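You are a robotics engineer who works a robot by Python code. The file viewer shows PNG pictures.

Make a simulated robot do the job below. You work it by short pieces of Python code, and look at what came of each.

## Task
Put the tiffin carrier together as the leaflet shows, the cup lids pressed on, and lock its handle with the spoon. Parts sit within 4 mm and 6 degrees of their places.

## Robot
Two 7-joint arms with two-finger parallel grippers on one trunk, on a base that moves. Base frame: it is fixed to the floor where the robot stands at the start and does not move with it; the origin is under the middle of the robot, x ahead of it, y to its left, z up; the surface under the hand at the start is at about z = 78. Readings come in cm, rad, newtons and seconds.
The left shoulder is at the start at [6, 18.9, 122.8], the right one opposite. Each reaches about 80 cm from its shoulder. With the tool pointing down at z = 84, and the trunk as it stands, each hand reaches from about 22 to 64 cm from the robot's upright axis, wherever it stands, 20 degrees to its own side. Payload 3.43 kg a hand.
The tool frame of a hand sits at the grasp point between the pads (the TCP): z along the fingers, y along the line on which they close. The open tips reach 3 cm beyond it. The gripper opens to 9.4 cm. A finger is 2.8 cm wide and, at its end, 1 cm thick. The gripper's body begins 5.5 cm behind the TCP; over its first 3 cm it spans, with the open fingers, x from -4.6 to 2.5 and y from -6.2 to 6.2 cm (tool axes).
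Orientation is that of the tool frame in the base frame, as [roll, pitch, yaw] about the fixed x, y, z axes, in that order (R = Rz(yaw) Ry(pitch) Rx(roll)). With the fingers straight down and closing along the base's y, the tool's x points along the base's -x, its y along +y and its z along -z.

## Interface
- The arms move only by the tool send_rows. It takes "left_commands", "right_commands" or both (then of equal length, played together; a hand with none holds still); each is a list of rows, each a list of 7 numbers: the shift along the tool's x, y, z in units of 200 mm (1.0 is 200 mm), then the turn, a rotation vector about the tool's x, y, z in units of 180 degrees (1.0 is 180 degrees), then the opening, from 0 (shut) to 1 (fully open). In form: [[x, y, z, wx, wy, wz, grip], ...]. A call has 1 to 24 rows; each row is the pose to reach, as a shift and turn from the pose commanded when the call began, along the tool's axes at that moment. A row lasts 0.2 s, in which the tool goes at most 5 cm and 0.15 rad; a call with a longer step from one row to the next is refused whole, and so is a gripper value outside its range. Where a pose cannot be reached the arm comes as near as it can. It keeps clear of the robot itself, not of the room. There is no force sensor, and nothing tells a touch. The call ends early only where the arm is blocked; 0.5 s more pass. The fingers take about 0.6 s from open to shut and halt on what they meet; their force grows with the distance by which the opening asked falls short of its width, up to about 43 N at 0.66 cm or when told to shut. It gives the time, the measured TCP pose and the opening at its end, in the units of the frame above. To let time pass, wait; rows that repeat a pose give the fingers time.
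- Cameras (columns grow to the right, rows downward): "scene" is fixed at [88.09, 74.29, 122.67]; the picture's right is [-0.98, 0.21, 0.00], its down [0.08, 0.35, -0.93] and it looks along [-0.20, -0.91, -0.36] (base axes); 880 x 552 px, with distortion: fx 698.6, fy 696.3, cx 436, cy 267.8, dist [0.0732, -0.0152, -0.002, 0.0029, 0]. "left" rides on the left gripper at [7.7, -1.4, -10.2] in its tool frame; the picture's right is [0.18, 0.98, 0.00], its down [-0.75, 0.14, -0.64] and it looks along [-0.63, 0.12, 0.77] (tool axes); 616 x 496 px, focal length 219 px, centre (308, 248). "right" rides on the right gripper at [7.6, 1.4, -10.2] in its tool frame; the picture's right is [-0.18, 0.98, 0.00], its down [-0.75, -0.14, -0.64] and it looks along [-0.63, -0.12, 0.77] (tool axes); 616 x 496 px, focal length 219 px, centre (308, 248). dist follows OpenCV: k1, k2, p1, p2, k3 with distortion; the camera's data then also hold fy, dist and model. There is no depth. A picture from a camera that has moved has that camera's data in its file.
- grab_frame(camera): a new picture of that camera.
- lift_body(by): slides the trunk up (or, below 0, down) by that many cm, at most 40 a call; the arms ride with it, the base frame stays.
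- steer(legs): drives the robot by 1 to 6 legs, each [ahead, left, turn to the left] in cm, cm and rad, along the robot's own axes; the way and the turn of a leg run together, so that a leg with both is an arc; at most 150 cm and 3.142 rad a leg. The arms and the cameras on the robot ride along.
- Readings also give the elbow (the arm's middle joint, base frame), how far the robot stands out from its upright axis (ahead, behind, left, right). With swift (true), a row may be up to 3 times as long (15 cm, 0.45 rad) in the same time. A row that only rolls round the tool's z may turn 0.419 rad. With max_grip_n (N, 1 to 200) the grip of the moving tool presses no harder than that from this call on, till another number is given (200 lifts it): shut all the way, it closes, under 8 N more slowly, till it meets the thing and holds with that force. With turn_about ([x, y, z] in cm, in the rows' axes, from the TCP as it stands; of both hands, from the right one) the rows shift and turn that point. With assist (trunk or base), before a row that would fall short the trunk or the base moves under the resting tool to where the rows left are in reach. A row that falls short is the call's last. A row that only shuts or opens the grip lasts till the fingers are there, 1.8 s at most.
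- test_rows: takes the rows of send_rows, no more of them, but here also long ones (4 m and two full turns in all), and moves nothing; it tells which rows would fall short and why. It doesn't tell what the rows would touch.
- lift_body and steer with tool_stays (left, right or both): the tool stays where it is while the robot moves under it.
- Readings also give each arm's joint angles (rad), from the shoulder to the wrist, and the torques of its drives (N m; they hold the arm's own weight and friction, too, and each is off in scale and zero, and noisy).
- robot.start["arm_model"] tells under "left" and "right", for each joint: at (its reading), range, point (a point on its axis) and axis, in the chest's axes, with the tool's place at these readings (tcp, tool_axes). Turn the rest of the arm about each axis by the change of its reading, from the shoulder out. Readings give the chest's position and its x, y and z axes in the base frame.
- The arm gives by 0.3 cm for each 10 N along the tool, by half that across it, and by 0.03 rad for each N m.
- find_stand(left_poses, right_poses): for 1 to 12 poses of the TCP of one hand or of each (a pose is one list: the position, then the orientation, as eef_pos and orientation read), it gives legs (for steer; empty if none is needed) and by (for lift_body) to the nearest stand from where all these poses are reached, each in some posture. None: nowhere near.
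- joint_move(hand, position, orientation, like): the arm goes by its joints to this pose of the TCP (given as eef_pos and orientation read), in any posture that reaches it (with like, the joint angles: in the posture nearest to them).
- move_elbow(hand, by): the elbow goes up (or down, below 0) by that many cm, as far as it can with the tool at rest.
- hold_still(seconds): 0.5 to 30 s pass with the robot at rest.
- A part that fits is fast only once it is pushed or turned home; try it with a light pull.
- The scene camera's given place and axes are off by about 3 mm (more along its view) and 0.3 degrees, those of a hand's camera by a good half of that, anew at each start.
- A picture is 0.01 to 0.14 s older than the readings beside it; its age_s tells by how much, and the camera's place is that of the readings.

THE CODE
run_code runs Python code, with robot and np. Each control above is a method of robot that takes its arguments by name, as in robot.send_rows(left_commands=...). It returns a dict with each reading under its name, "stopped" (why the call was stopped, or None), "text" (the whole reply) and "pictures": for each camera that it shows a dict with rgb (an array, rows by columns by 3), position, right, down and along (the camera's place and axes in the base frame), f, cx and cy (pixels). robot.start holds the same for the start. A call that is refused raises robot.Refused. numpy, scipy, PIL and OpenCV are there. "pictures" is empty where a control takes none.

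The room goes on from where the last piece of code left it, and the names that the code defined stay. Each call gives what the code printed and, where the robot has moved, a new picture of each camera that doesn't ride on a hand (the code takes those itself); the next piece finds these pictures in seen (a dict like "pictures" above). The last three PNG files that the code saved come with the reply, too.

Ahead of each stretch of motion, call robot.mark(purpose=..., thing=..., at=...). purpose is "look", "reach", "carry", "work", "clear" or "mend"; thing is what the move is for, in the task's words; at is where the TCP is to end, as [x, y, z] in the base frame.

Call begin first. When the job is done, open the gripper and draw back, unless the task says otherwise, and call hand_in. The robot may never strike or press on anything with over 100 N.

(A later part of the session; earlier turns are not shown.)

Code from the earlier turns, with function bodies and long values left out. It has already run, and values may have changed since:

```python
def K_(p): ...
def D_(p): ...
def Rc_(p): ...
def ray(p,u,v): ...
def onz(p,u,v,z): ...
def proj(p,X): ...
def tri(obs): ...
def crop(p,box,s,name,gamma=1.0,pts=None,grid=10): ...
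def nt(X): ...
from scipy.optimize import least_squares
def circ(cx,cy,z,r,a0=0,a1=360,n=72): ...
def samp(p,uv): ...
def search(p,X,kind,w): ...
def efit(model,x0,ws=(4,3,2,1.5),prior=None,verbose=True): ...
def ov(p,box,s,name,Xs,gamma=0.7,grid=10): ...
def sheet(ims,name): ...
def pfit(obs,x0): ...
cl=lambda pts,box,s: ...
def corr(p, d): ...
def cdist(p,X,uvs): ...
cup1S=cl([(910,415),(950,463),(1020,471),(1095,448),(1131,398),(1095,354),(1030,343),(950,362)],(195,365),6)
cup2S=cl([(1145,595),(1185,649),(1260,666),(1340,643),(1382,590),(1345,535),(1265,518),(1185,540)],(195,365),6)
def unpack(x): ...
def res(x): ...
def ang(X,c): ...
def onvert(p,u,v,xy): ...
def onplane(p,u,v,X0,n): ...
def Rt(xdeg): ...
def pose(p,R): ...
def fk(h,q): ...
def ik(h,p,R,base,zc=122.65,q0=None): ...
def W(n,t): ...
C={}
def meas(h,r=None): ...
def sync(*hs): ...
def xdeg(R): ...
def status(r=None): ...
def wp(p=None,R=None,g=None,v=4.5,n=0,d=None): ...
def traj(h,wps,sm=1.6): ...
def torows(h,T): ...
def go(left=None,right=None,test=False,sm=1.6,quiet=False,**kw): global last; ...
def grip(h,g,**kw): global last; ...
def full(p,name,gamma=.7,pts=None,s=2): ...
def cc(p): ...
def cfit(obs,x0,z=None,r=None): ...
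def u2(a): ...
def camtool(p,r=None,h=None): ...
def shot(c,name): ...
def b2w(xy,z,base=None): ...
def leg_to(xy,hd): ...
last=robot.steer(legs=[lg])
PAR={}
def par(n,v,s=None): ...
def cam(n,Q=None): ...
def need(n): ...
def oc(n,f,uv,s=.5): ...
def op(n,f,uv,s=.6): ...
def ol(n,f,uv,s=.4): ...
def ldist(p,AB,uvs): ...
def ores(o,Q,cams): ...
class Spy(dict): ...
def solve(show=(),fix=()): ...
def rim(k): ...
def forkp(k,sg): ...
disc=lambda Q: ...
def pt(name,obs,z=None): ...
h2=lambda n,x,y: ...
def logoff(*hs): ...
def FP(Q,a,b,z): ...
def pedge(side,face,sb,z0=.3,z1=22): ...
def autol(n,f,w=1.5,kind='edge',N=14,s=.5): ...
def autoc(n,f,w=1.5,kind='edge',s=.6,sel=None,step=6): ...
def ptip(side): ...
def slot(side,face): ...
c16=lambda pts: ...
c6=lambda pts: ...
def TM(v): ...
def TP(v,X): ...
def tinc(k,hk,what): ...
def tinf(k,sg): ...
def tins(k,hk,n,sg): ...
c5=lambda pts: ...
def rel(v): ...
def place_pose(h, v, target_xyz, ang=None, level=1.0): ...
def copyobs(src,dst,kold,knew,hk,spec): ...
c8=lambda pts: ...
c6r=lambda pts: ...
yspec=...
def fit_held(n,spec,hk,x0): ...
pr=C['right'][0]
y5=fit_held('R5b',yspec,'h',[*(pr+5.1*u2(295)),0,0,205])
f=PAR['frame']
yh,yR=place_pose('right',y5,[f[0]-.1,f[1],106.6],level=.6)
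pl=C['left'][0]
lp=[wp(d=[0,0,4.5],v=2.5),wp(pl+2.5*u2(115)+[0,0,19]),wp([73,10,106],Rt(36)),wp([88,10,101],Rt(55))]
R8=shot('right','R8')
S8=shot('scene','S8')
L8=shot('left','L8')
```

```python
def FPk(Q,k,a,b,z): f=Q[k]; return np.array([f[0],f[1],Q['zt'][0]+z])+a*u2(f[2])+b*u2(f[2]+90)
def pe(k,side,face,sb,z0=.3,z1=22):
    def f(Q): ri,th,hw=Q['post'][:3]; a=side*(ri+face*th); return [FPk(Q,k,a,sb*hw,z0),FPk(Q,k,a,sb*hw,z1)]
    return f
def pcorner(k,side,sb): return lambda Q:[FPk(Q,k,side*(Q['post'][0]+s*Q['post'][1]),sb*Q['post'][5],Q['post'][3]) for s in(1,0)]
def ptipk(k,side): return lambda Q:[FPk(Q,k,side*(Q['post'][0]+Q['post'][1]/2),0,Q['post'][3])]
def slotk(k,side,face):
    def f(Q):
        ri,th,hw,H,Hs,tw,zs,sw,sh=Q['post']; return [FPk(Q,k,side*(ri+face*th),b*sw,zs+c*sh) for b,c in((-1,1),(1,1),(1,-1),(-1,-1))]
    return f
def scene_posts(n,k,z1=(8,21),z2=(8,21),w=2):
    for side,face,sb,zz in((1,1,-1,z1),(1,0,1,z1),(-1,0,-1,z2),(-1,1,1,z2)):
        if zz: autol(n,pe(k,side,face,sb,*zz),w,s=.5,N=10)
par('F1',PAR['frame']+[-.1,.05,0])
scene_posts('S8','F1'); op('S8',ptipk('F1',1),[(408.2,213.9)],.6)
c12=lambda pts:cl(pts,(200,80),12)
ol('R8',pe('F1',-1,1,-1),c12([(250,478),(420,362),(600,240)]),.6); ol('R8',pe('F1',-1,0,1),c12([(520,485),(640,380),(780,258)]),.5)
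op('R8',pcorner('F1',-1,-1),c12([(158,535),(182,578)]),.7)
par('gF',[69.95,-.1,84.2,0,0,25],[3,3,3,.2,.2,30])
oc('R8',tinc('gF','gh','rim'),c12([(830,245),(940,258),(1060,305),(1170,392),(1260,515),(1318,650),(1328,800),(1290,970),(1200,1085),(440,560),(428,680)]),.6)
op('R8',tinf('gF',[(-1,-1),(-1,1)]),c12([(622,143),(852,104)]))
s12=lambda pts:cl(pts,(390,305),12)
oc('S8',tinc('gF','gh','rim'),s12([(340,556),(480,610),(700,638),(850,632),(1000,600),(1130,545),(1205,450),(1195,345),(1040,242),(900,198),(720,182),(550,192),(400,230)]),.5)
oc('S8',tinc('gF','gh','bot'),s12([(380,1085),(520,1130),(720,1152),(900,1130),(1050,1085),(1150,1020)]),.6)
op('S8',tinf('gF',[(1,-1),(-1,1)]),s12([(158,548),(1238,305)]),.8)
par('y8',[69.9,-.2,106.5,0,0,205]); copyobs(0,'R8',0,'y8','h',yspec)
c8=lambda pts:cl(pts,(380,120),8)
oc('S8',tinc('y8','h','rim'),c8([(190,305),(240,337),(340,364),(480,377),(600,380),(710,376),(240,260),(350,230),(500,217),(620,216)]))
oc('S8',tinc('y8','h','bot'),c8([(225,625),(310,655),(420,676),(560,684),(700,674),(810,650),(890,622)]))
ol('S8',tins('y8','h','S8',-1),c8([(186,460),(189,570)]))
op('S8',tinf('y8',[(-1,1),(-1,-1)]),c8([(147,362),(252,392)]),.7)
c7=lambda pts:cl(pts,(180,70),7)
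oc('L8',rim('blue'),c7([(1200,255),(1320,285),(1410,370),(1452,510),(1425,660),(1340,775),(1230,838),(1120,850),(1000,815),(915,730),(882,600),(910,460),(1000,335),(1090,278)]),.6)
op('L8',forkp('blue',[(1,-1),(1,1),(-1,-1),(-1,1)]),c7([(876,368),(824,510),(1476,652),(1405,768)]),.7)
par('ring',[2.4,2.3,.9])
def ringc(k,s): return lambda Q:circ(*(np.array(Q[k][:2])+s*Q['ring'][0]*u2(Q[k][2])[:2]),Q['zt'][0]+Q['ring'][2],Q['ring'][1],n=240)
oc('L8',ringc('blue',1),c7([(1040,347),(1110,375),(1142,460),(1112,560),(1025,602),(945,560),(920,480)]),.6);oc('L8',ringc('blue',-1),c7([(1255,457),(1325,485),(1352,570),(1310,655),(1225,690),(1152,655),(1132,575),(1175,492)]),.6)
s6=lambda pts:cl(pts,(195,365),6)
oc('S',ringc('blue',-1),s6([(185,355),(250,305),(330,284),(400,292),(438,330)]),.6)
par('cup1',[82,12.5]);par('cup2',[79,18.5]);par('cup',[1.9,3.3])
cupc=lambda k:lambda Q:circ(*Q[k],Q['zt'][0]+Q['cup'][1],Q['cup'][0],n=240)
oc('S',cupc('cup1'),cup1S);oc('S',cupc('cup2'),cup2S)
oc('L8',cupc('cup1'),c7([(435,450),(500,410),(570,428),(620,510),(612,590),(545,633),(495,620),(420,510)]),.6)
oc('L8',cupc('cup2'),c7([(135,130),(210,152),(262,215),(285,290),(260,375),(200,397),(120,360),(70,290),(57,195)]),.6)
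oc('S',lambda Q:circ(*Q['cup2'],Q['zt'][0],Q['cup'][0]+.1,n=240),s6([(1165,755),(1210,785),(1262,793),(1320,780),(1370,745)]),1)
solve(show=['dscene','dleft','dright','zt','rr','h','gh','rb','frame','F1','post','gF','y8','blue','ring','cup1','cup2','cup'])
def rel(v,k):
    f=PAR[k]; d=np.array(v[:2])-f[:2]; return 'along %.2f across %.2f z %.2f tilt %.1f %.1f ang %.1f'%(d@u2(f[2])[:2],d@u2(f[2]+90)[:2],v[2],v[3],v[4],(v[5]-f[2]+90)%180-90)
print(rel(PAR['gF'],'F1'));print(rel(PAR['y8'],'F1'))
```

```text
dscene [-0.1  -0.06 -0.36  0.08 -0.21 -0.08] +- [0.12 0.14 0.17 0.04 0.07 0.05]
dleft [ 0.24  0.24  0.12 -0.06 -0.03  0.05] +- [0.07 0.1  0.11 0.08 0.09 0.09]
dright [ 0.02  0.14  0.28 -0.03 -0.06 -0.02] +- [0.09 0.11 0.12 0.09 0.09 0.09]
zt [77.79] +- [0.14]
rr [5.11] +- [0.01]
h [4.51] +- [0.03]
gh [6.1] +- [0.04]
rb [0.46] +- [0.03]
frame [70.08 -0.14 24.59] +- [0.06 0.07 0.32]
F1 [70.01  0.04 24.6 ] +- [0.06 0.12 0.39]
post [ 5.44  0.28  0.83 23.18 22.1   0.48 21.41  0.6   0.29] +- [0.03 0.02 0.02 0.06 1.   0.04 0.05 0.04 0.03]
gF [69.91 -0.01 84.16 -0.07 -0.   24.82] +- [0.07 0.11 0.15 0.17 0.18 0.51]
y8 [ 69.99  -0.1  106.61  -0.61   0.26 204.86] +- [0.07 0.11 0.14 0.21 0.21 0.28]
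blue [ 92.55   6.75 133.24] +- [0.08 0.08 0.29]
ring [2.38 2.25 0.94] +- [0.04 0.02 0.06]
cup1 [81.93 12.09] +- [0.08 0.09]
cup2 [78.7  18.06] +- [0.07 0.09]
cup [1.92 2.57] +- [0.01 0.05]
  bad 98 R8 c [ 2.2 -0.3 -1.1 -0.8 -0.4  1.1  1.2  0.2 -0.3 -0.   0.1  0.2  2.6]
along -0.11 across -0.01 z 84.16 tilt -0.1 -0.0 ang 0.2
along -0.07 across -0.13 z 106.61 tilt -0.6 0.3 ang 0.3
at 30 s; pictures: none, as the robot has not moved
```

```python
f=PAR['F1']; gF=PAR['gF']
p1,Ry=place_pose('right',PAR['y8'],[f[0],f[1],106.1],f[2],level=.6); p2,_=place_pose('right',PAR['y8'],[.3*f[0]+.7*gF[0],.3*f[1]+.7*gF[1],88.2],f[2],level=.6)
print(p1-C['right'][0],p2)
go(right=[wp(p1,Ry,n=1.5),wp(d=[0,0,-1.8],v=1),wp(d=[0,0,-4.5],v=1.6),wp(p2+[0,0,1.6],v=3.2),wp(p2,v=.8)],sm=1.2); logoff('right')
R9=shot('right','R9'); S9=shot('scene','S9'); crop(R9,(115,70,365,320),5,'a.png',.7); crop(S9,(380,200,540,420),6,'b.png',.6)
```

```text
[ 0.03  0.16 -0.49] [67.67  4.4  88.28]
t 33.0 stopped None base [36.64, 22.8, -0.803] chest z 123.12
  left [ 88.35   9.93 101.12] x@55.0 z [-0. -0. -1.] gap 2.6 meas-cmd [ 0.35 -0.07  0.12] [-0.06  0.01  0.  ] q [0.257, 0.628, 0.251, 1.745, 0.002, 0.515, -1.632]
  right [67.72  4.53 88.54] x@206.7 z [-0.    0.01 -1.  ] gap 0.63 meas-cmd [0.05 0.13 0.26] [-0.15 -0.08  0.06] q [-0.792, 0.876, 0.48, 1.438, 0.03, 0.347, -0.506]
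at 33 s; pictures: scene, a.png, b.png
```

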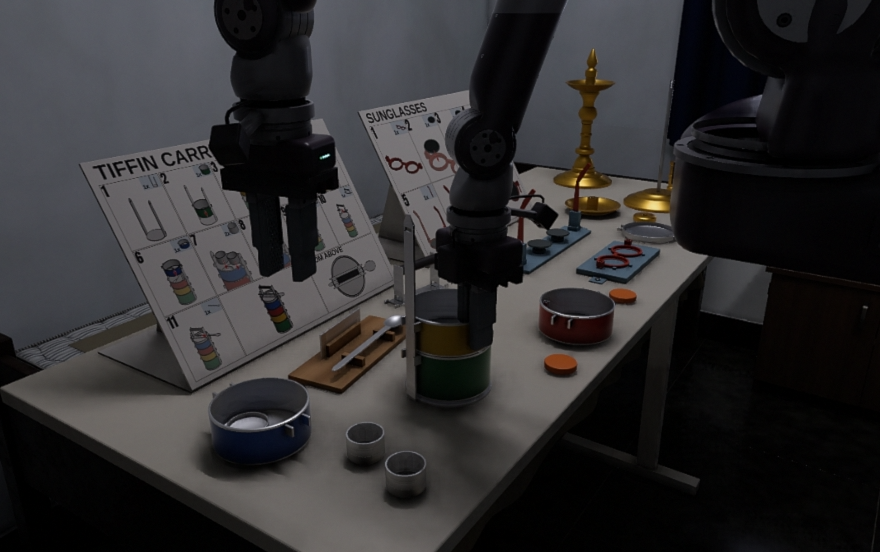

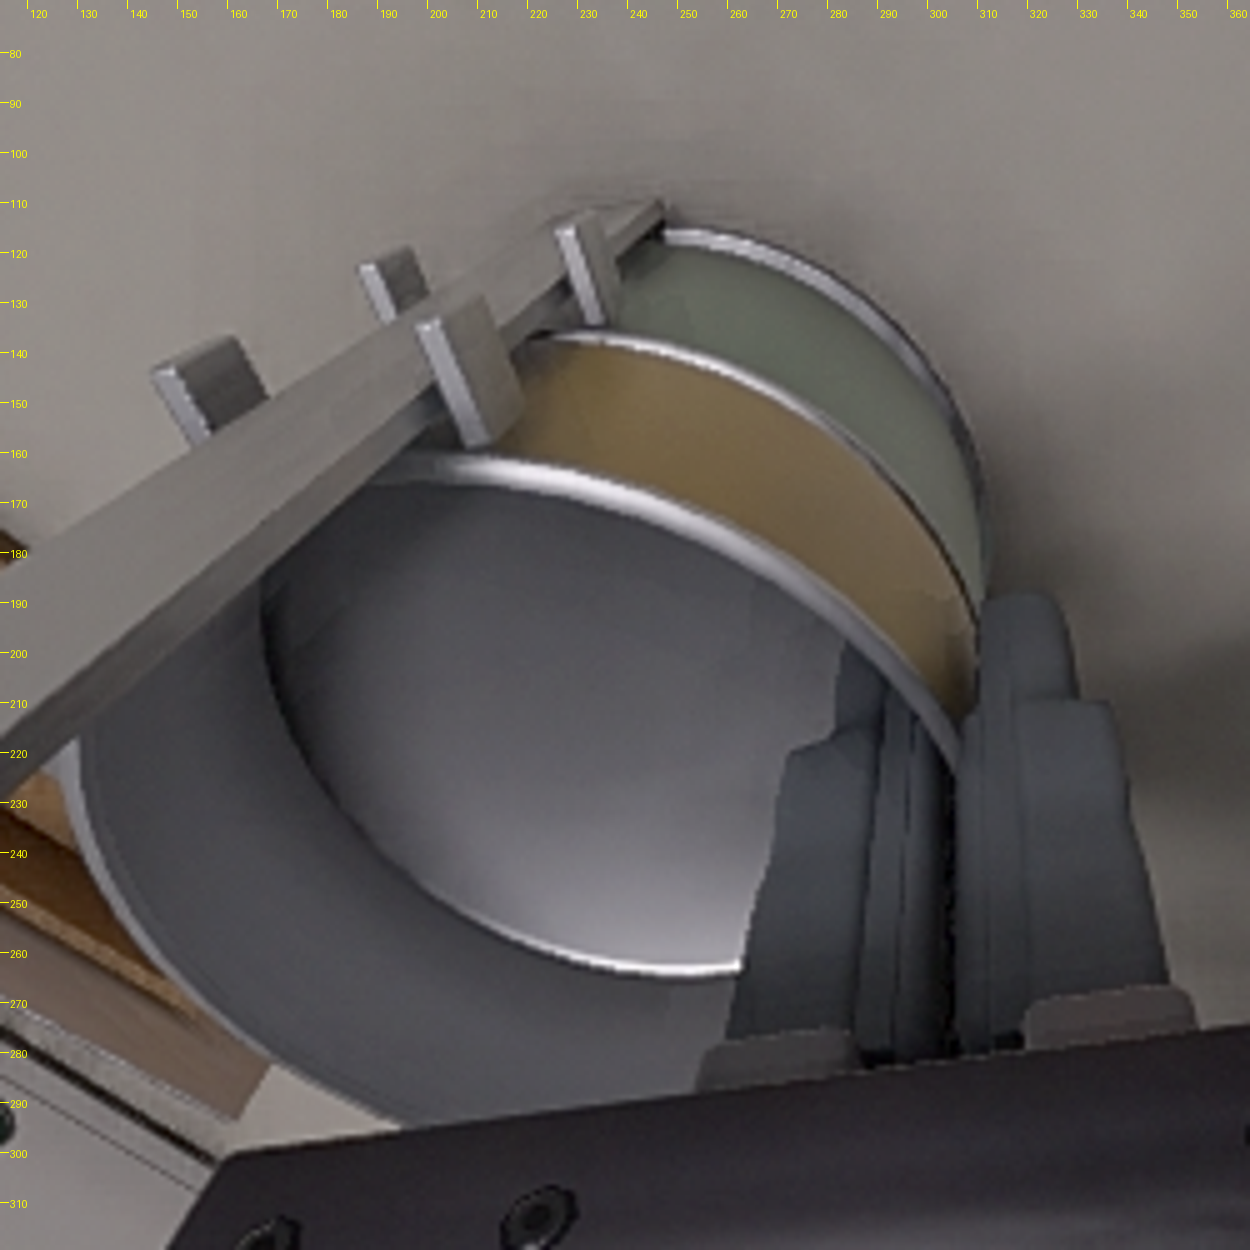

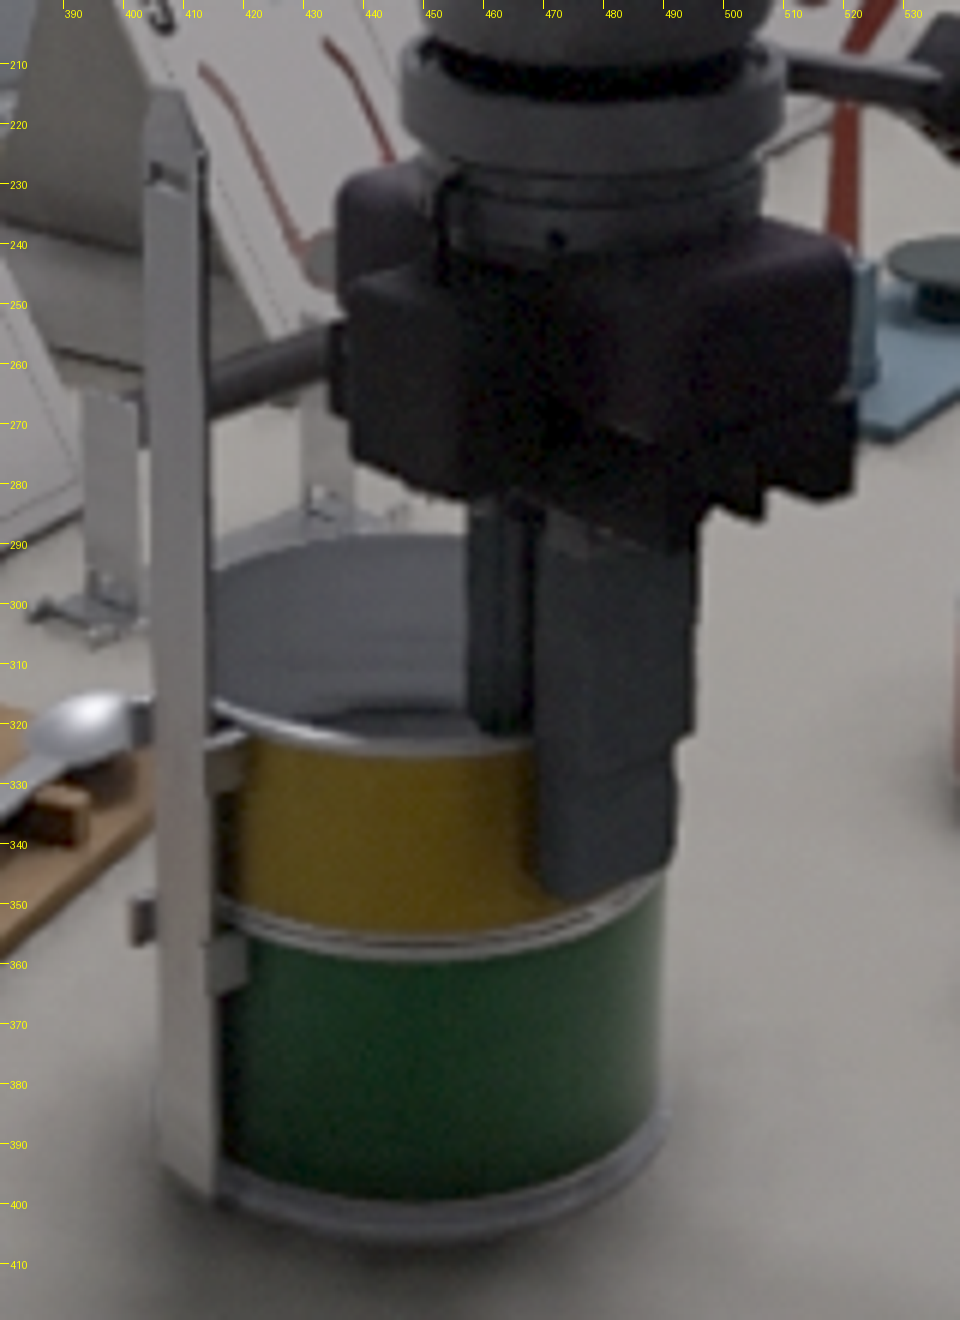

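```python
crop(S9,(395,280,500,370),14,'a.png',.6,grid=5)
s6b=lambda pts:cl(pts,(380,200),6)
sc=cam('S9')
g_=cfit([(sc,s6b([(225,915),(300,942),(420,953),(520,944),(600,917)]))],[70,-.1,84.16,5.11],z=84.16,r=5.11)
y_=cfit([(sc,s6b([(220,706),(300,733),(380,745),(460,746),(520,742),(230,562),(320,541),(420,535)]))],[70,-.1,88.3,5.11],z=88.3,r=5.11)
print(last['right_joint torques'])
```

```text
cfit [70.08  0.19 84.16  5.11] max 0.16
cfit [69.93 -0.46 88.3   5.11] max 1.06
[-1.21, -10.04, -6.45, -1.4, 0.24, 0.05, 0.1]
at 33 s; pictures: a.png
```

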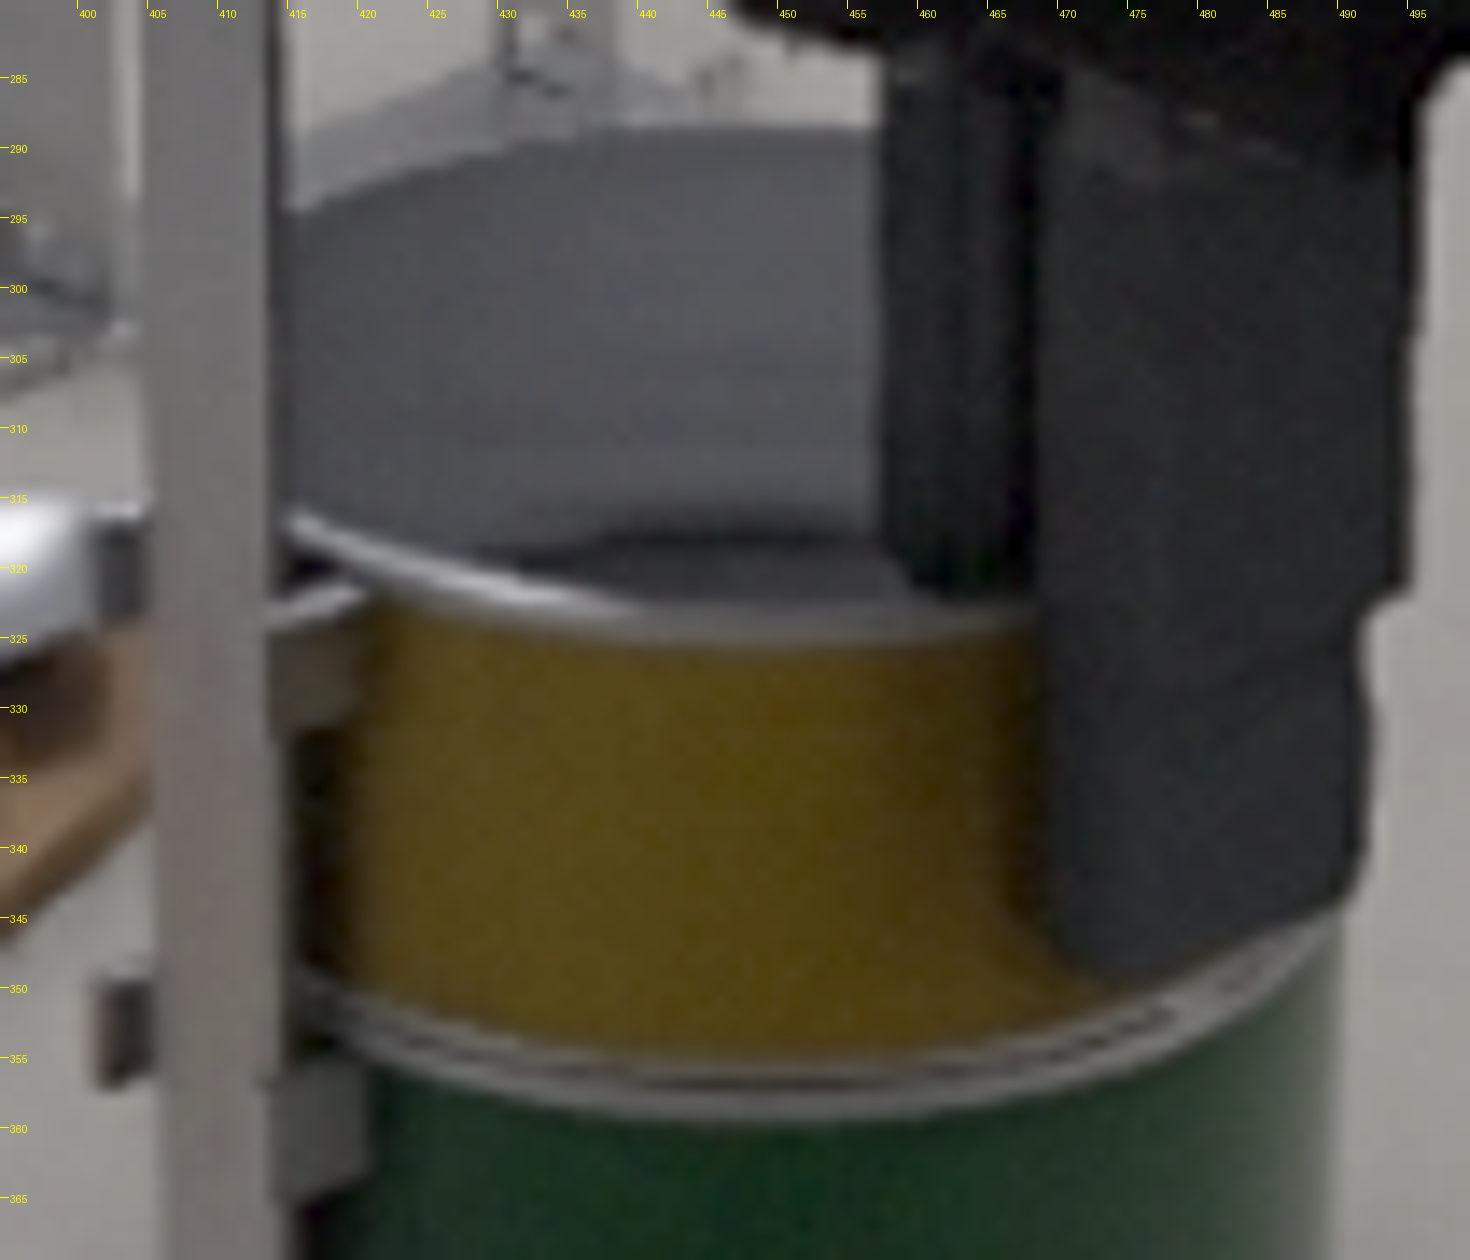

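```python
robot.mark(purpose='clear',thing='yellow tin',at=[65.6,9,96])
grip('right',2.6)
rd=PAR['red']; ga=rd[2]+90+35; gp=np.array([rd[0],rd[1],PAR['zt'][0]+4.5+.35])+5.03*u2(ga); print(rd,gp)
path=[wp(d=[0,0,4.5],v=2.5),wp([65.3,9.2,96],v=3.5),wp([53,1,95],Rt(235)),wp(gp+[0,0,7],Rt(ga+90)),wp(gp+[0,0,3],v=3),wp(gp,v=1.8)]
go(right=path,test=True)
robot.mark(purpose='reach',thing='red tin',at=gp.tolist())
go(right=path); logoff('right')
R10=shot('right','R10'); S10=shot('scene','S10'); crop(R10,(115,100,365,320),5,'a.png',.7); crop(S10,(395,280,500,370),14,'b.png',.6,grid=5)
```

```text
right gap 2.59 None
[ 48.59 -10.77  46.81] [ 43.61 -10.06  82.64]
15 rows: every row is in reach
t 37.6 stopped None base [36.64, 22.8, -0.803] chest z 123.32
  left [ 88.35   9.92 101.2 ] x@55.0 z [-0. -0. -1.] gap 2.6 meas-cmd [ 0.35 -0.08  0.2 ] [-0.06  0.01  0.  ] q [0.257, 0.628, 0.251, 1.745, 0.003, 0.515, -1.634]
  right [ 43.52 -10.05  82.56] x@262.0 z [ 0. -0. -1.] gap 2.59 meas-cmd [-0.09  0.01 -0.08] [-0.01 -0.09  0.22] q [-0.079, 0.684, 1.005, 1.693, -0.002, -0.244, -2.155]
at 38 s; pictures: scene, a.png, b.png
```

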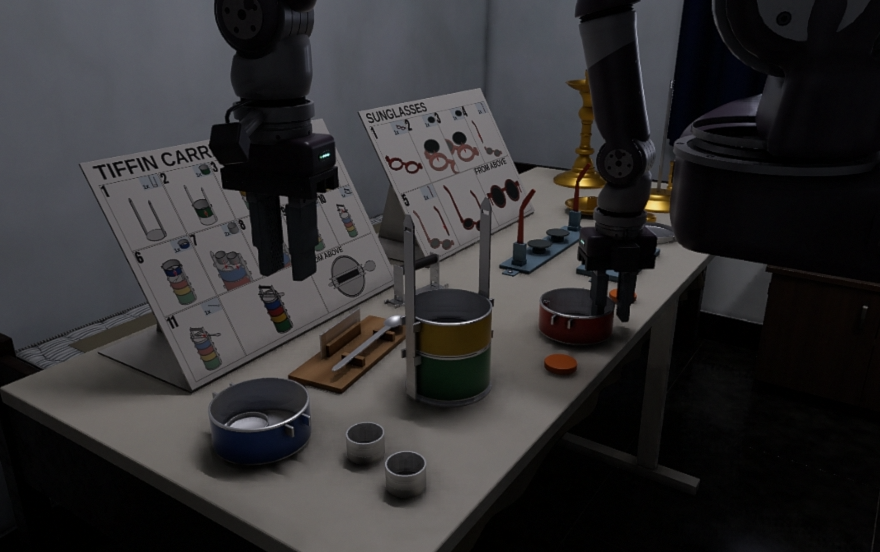

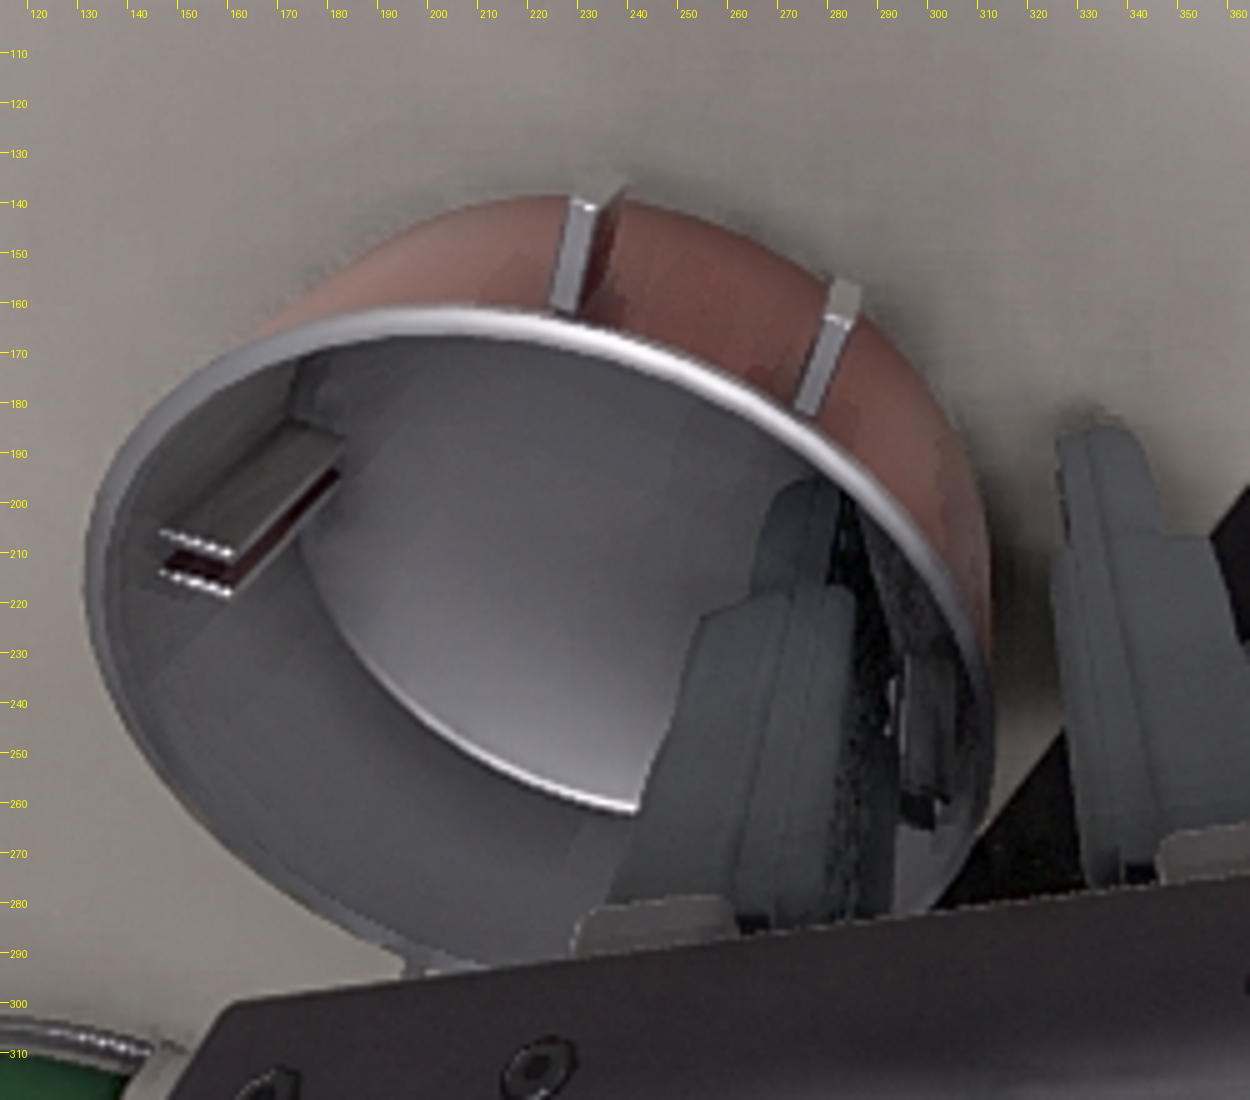

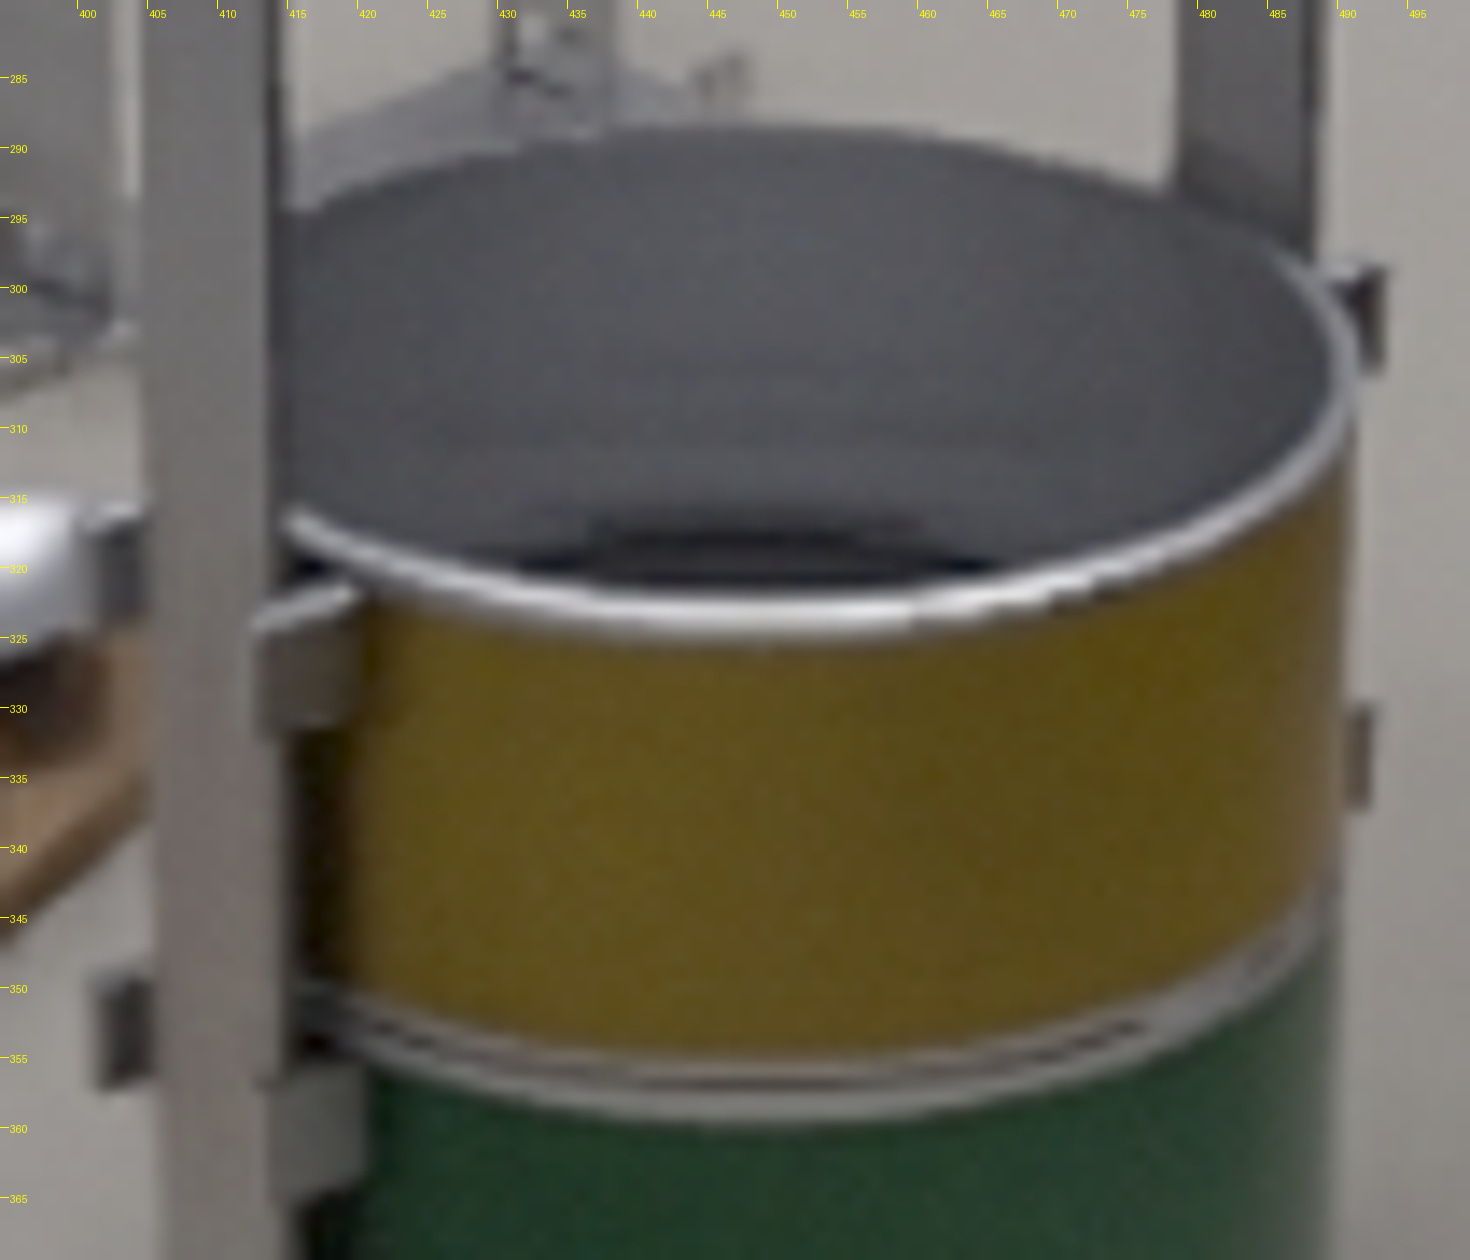

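```python
grip('right',0)
R11=shot('right','R11'); crop(R11,(115,120,365,320),6,'a.png',.7)
```

```text
right gap 0.61 None
at 38 s; pictures: scene, a.png
```

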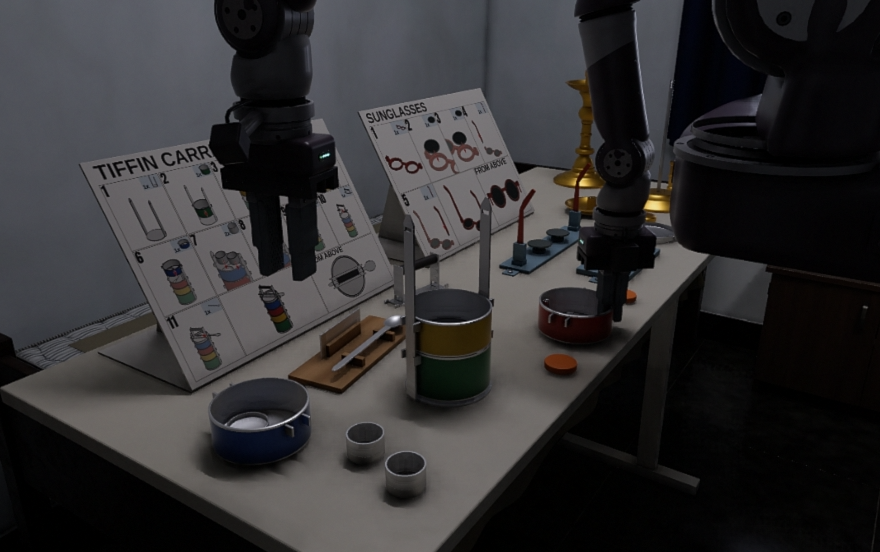

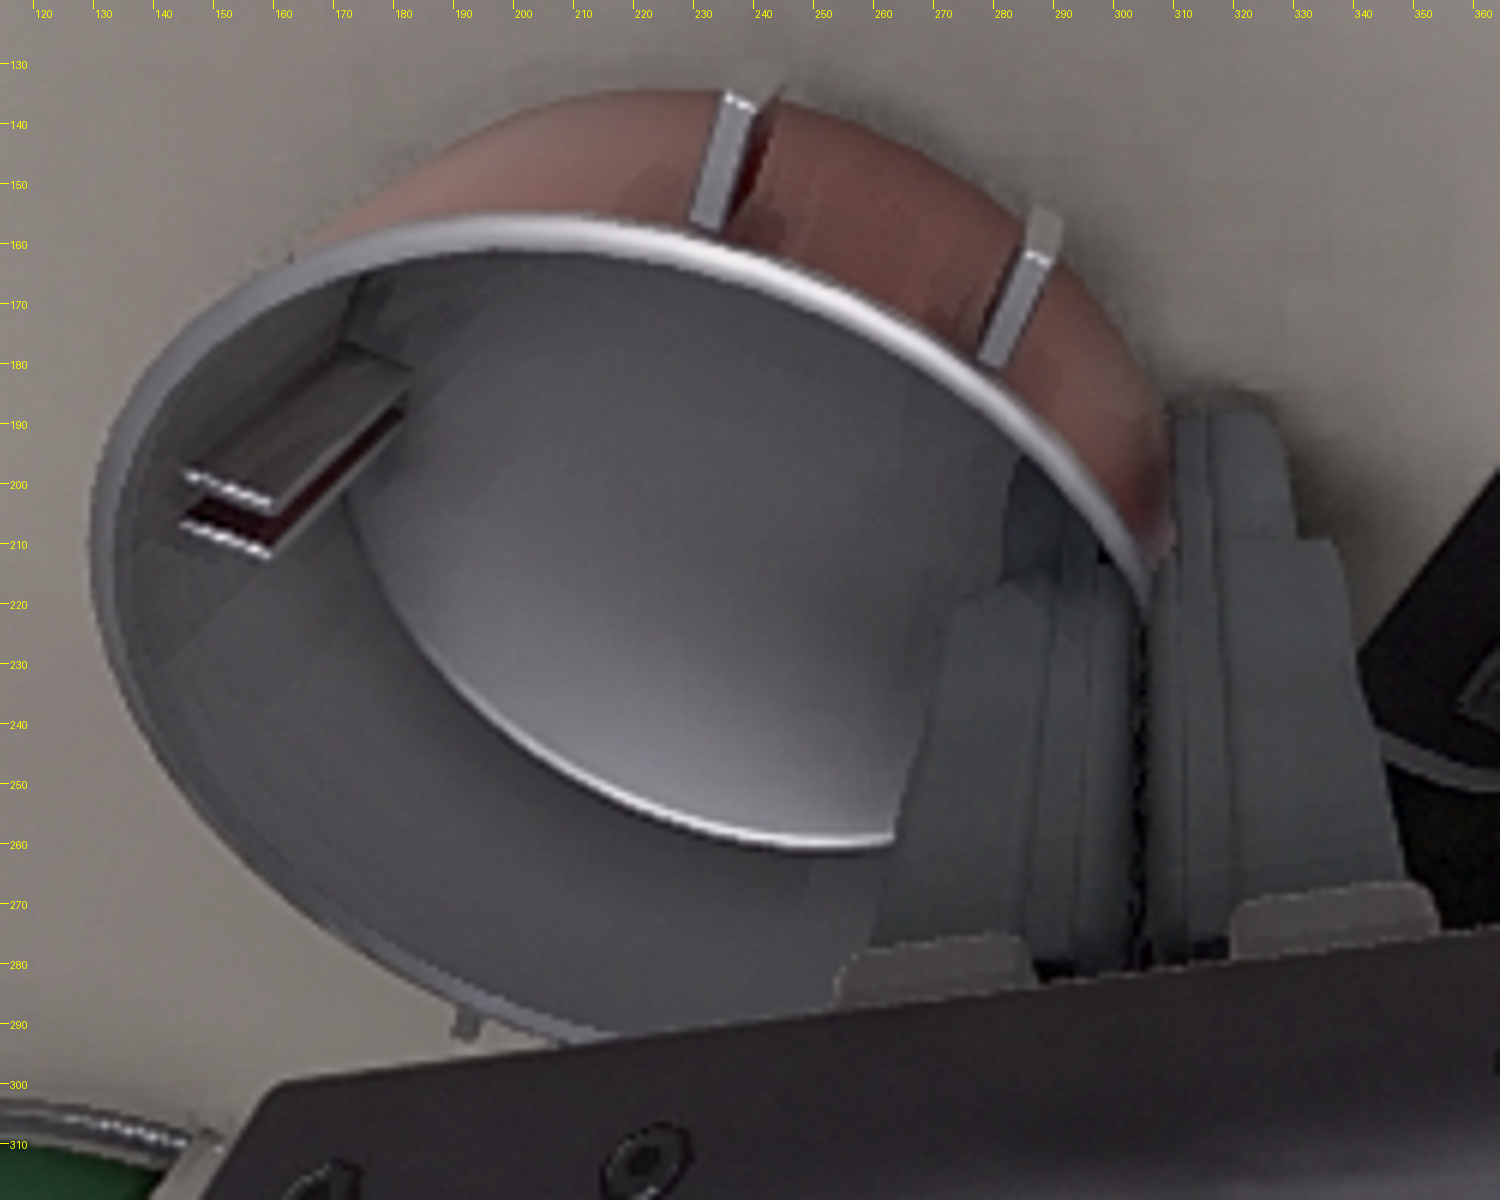

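```python
rspec=[('c','rim',c6r([(1100,520),(1020,428),(900,335),(740,262),(560,232),(400,245),(260,305),(160,400),(105,520),(112,660),(190,805),(320,925),(460,1003),(560,1036)]),.7),('c','bot',c6r([(330,222),(450,140),(560,100),(680,90),(850,118),(980,190),(1100,305),(1160,410)]),.5),('c','floor',c6r([(350,505),(400,620),(490,720),(600,790),(760,838),(880,840)]),1),('p',[(1,1),(1,-1),(-1,1)],c6r([(740,98),(1039,256),(463,1040)]),.6)]
pr=C['right'][0]
r11=fit_held('R11',rspec,'h',[48.6,-10.8,82.3,0,0,226])
par('F2',PAR['F1']+[.1,0,0]); scene_posts('S10','F2',(13,21),(13,21)); 
s14=lambda pts:cl(pts,(395,280),14)
par('yF',[70,-.1,88.4,0,0,25],[3,3,3,.3,.3,30])
oc('S10',tinc('yF','h','rim'),s14([(300,522),(420,572),(600,605),(760,614),(920,606),(1100,574),(1250,500),(1340,390),(1320,280),(1150,186),(950,139),(750,126),(540,145),(340,198)]),.5)
op('S10',tinf('yF',[(1,-1),(1,1),(-1,1)]),s14([(92,522),(255,626),(1380,272)]),.8)
crop(S10,(395,190,500,240),12,'b.png',.7,grid=5,pts=proj(cam('S10'),np.vstack([slotk('F2',1,1)(PAR),slotk('F2',-1,0)(PAR),ptipk('F2',1)(PAR),ptipk('F2',-1)(PAR)])))
f=PAR['F1']+[.1,0,0]
rh,rR=place_pose('right',r11,[f[0],f[1],106.7],f[2],level=.3); print(rh,xdeg(rR))
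path=[wp(d=[0,0,2],v=2),wp(d=[1,1,12]),wp([54,-3,108.5],rR),wp(rh+[0,0,1.5]),wp(rh,v=1.5)]
robot.mark(purpose='carry',thing='red tin',at=[float(rh[0]),float(rh[1]),93])
go(right=path); logoff('right')
R12=shot('right','R12'); S12=shot('scene','S12'); crop(R12,(115,70,365,320),6,'a.png',.7); crop(S12,(380,120,540,280),8,'c.png',.6)
```

```text
held [ 48.43 -10.95  82.4   -0.37  -1.1  223.46] 8.0
[ 65.83   2.45 106.97] 242.9399219325286
t 41.2 stopped None base [36.64, 22.8, -0.803] chest z 123.52
  left [ 88.37   9.96 101.2 ] x@55.0 z [-0. -0. -1.] gap 2.6 meas-cmd [ 0.37 -0.04  0.2 ] [-0.06  0.01  0.  ] q [0.255, 0.614, 0.291, 1.719, 0.002, 0.515, -1.632]
  right [ 65.89   2.54 107.04] x@243.0 z [ 0.    0.01 -1.  ] gap 0.61 meas-cmd [0.06 0.09 0.07] [-0.02 -0.2   0.06] q [-0.744, 0.386, 0.408, 1.686, 0.012, 0.66, -1.173]
at 41 s; pictures: scene, b.png, a.png, c.png
```

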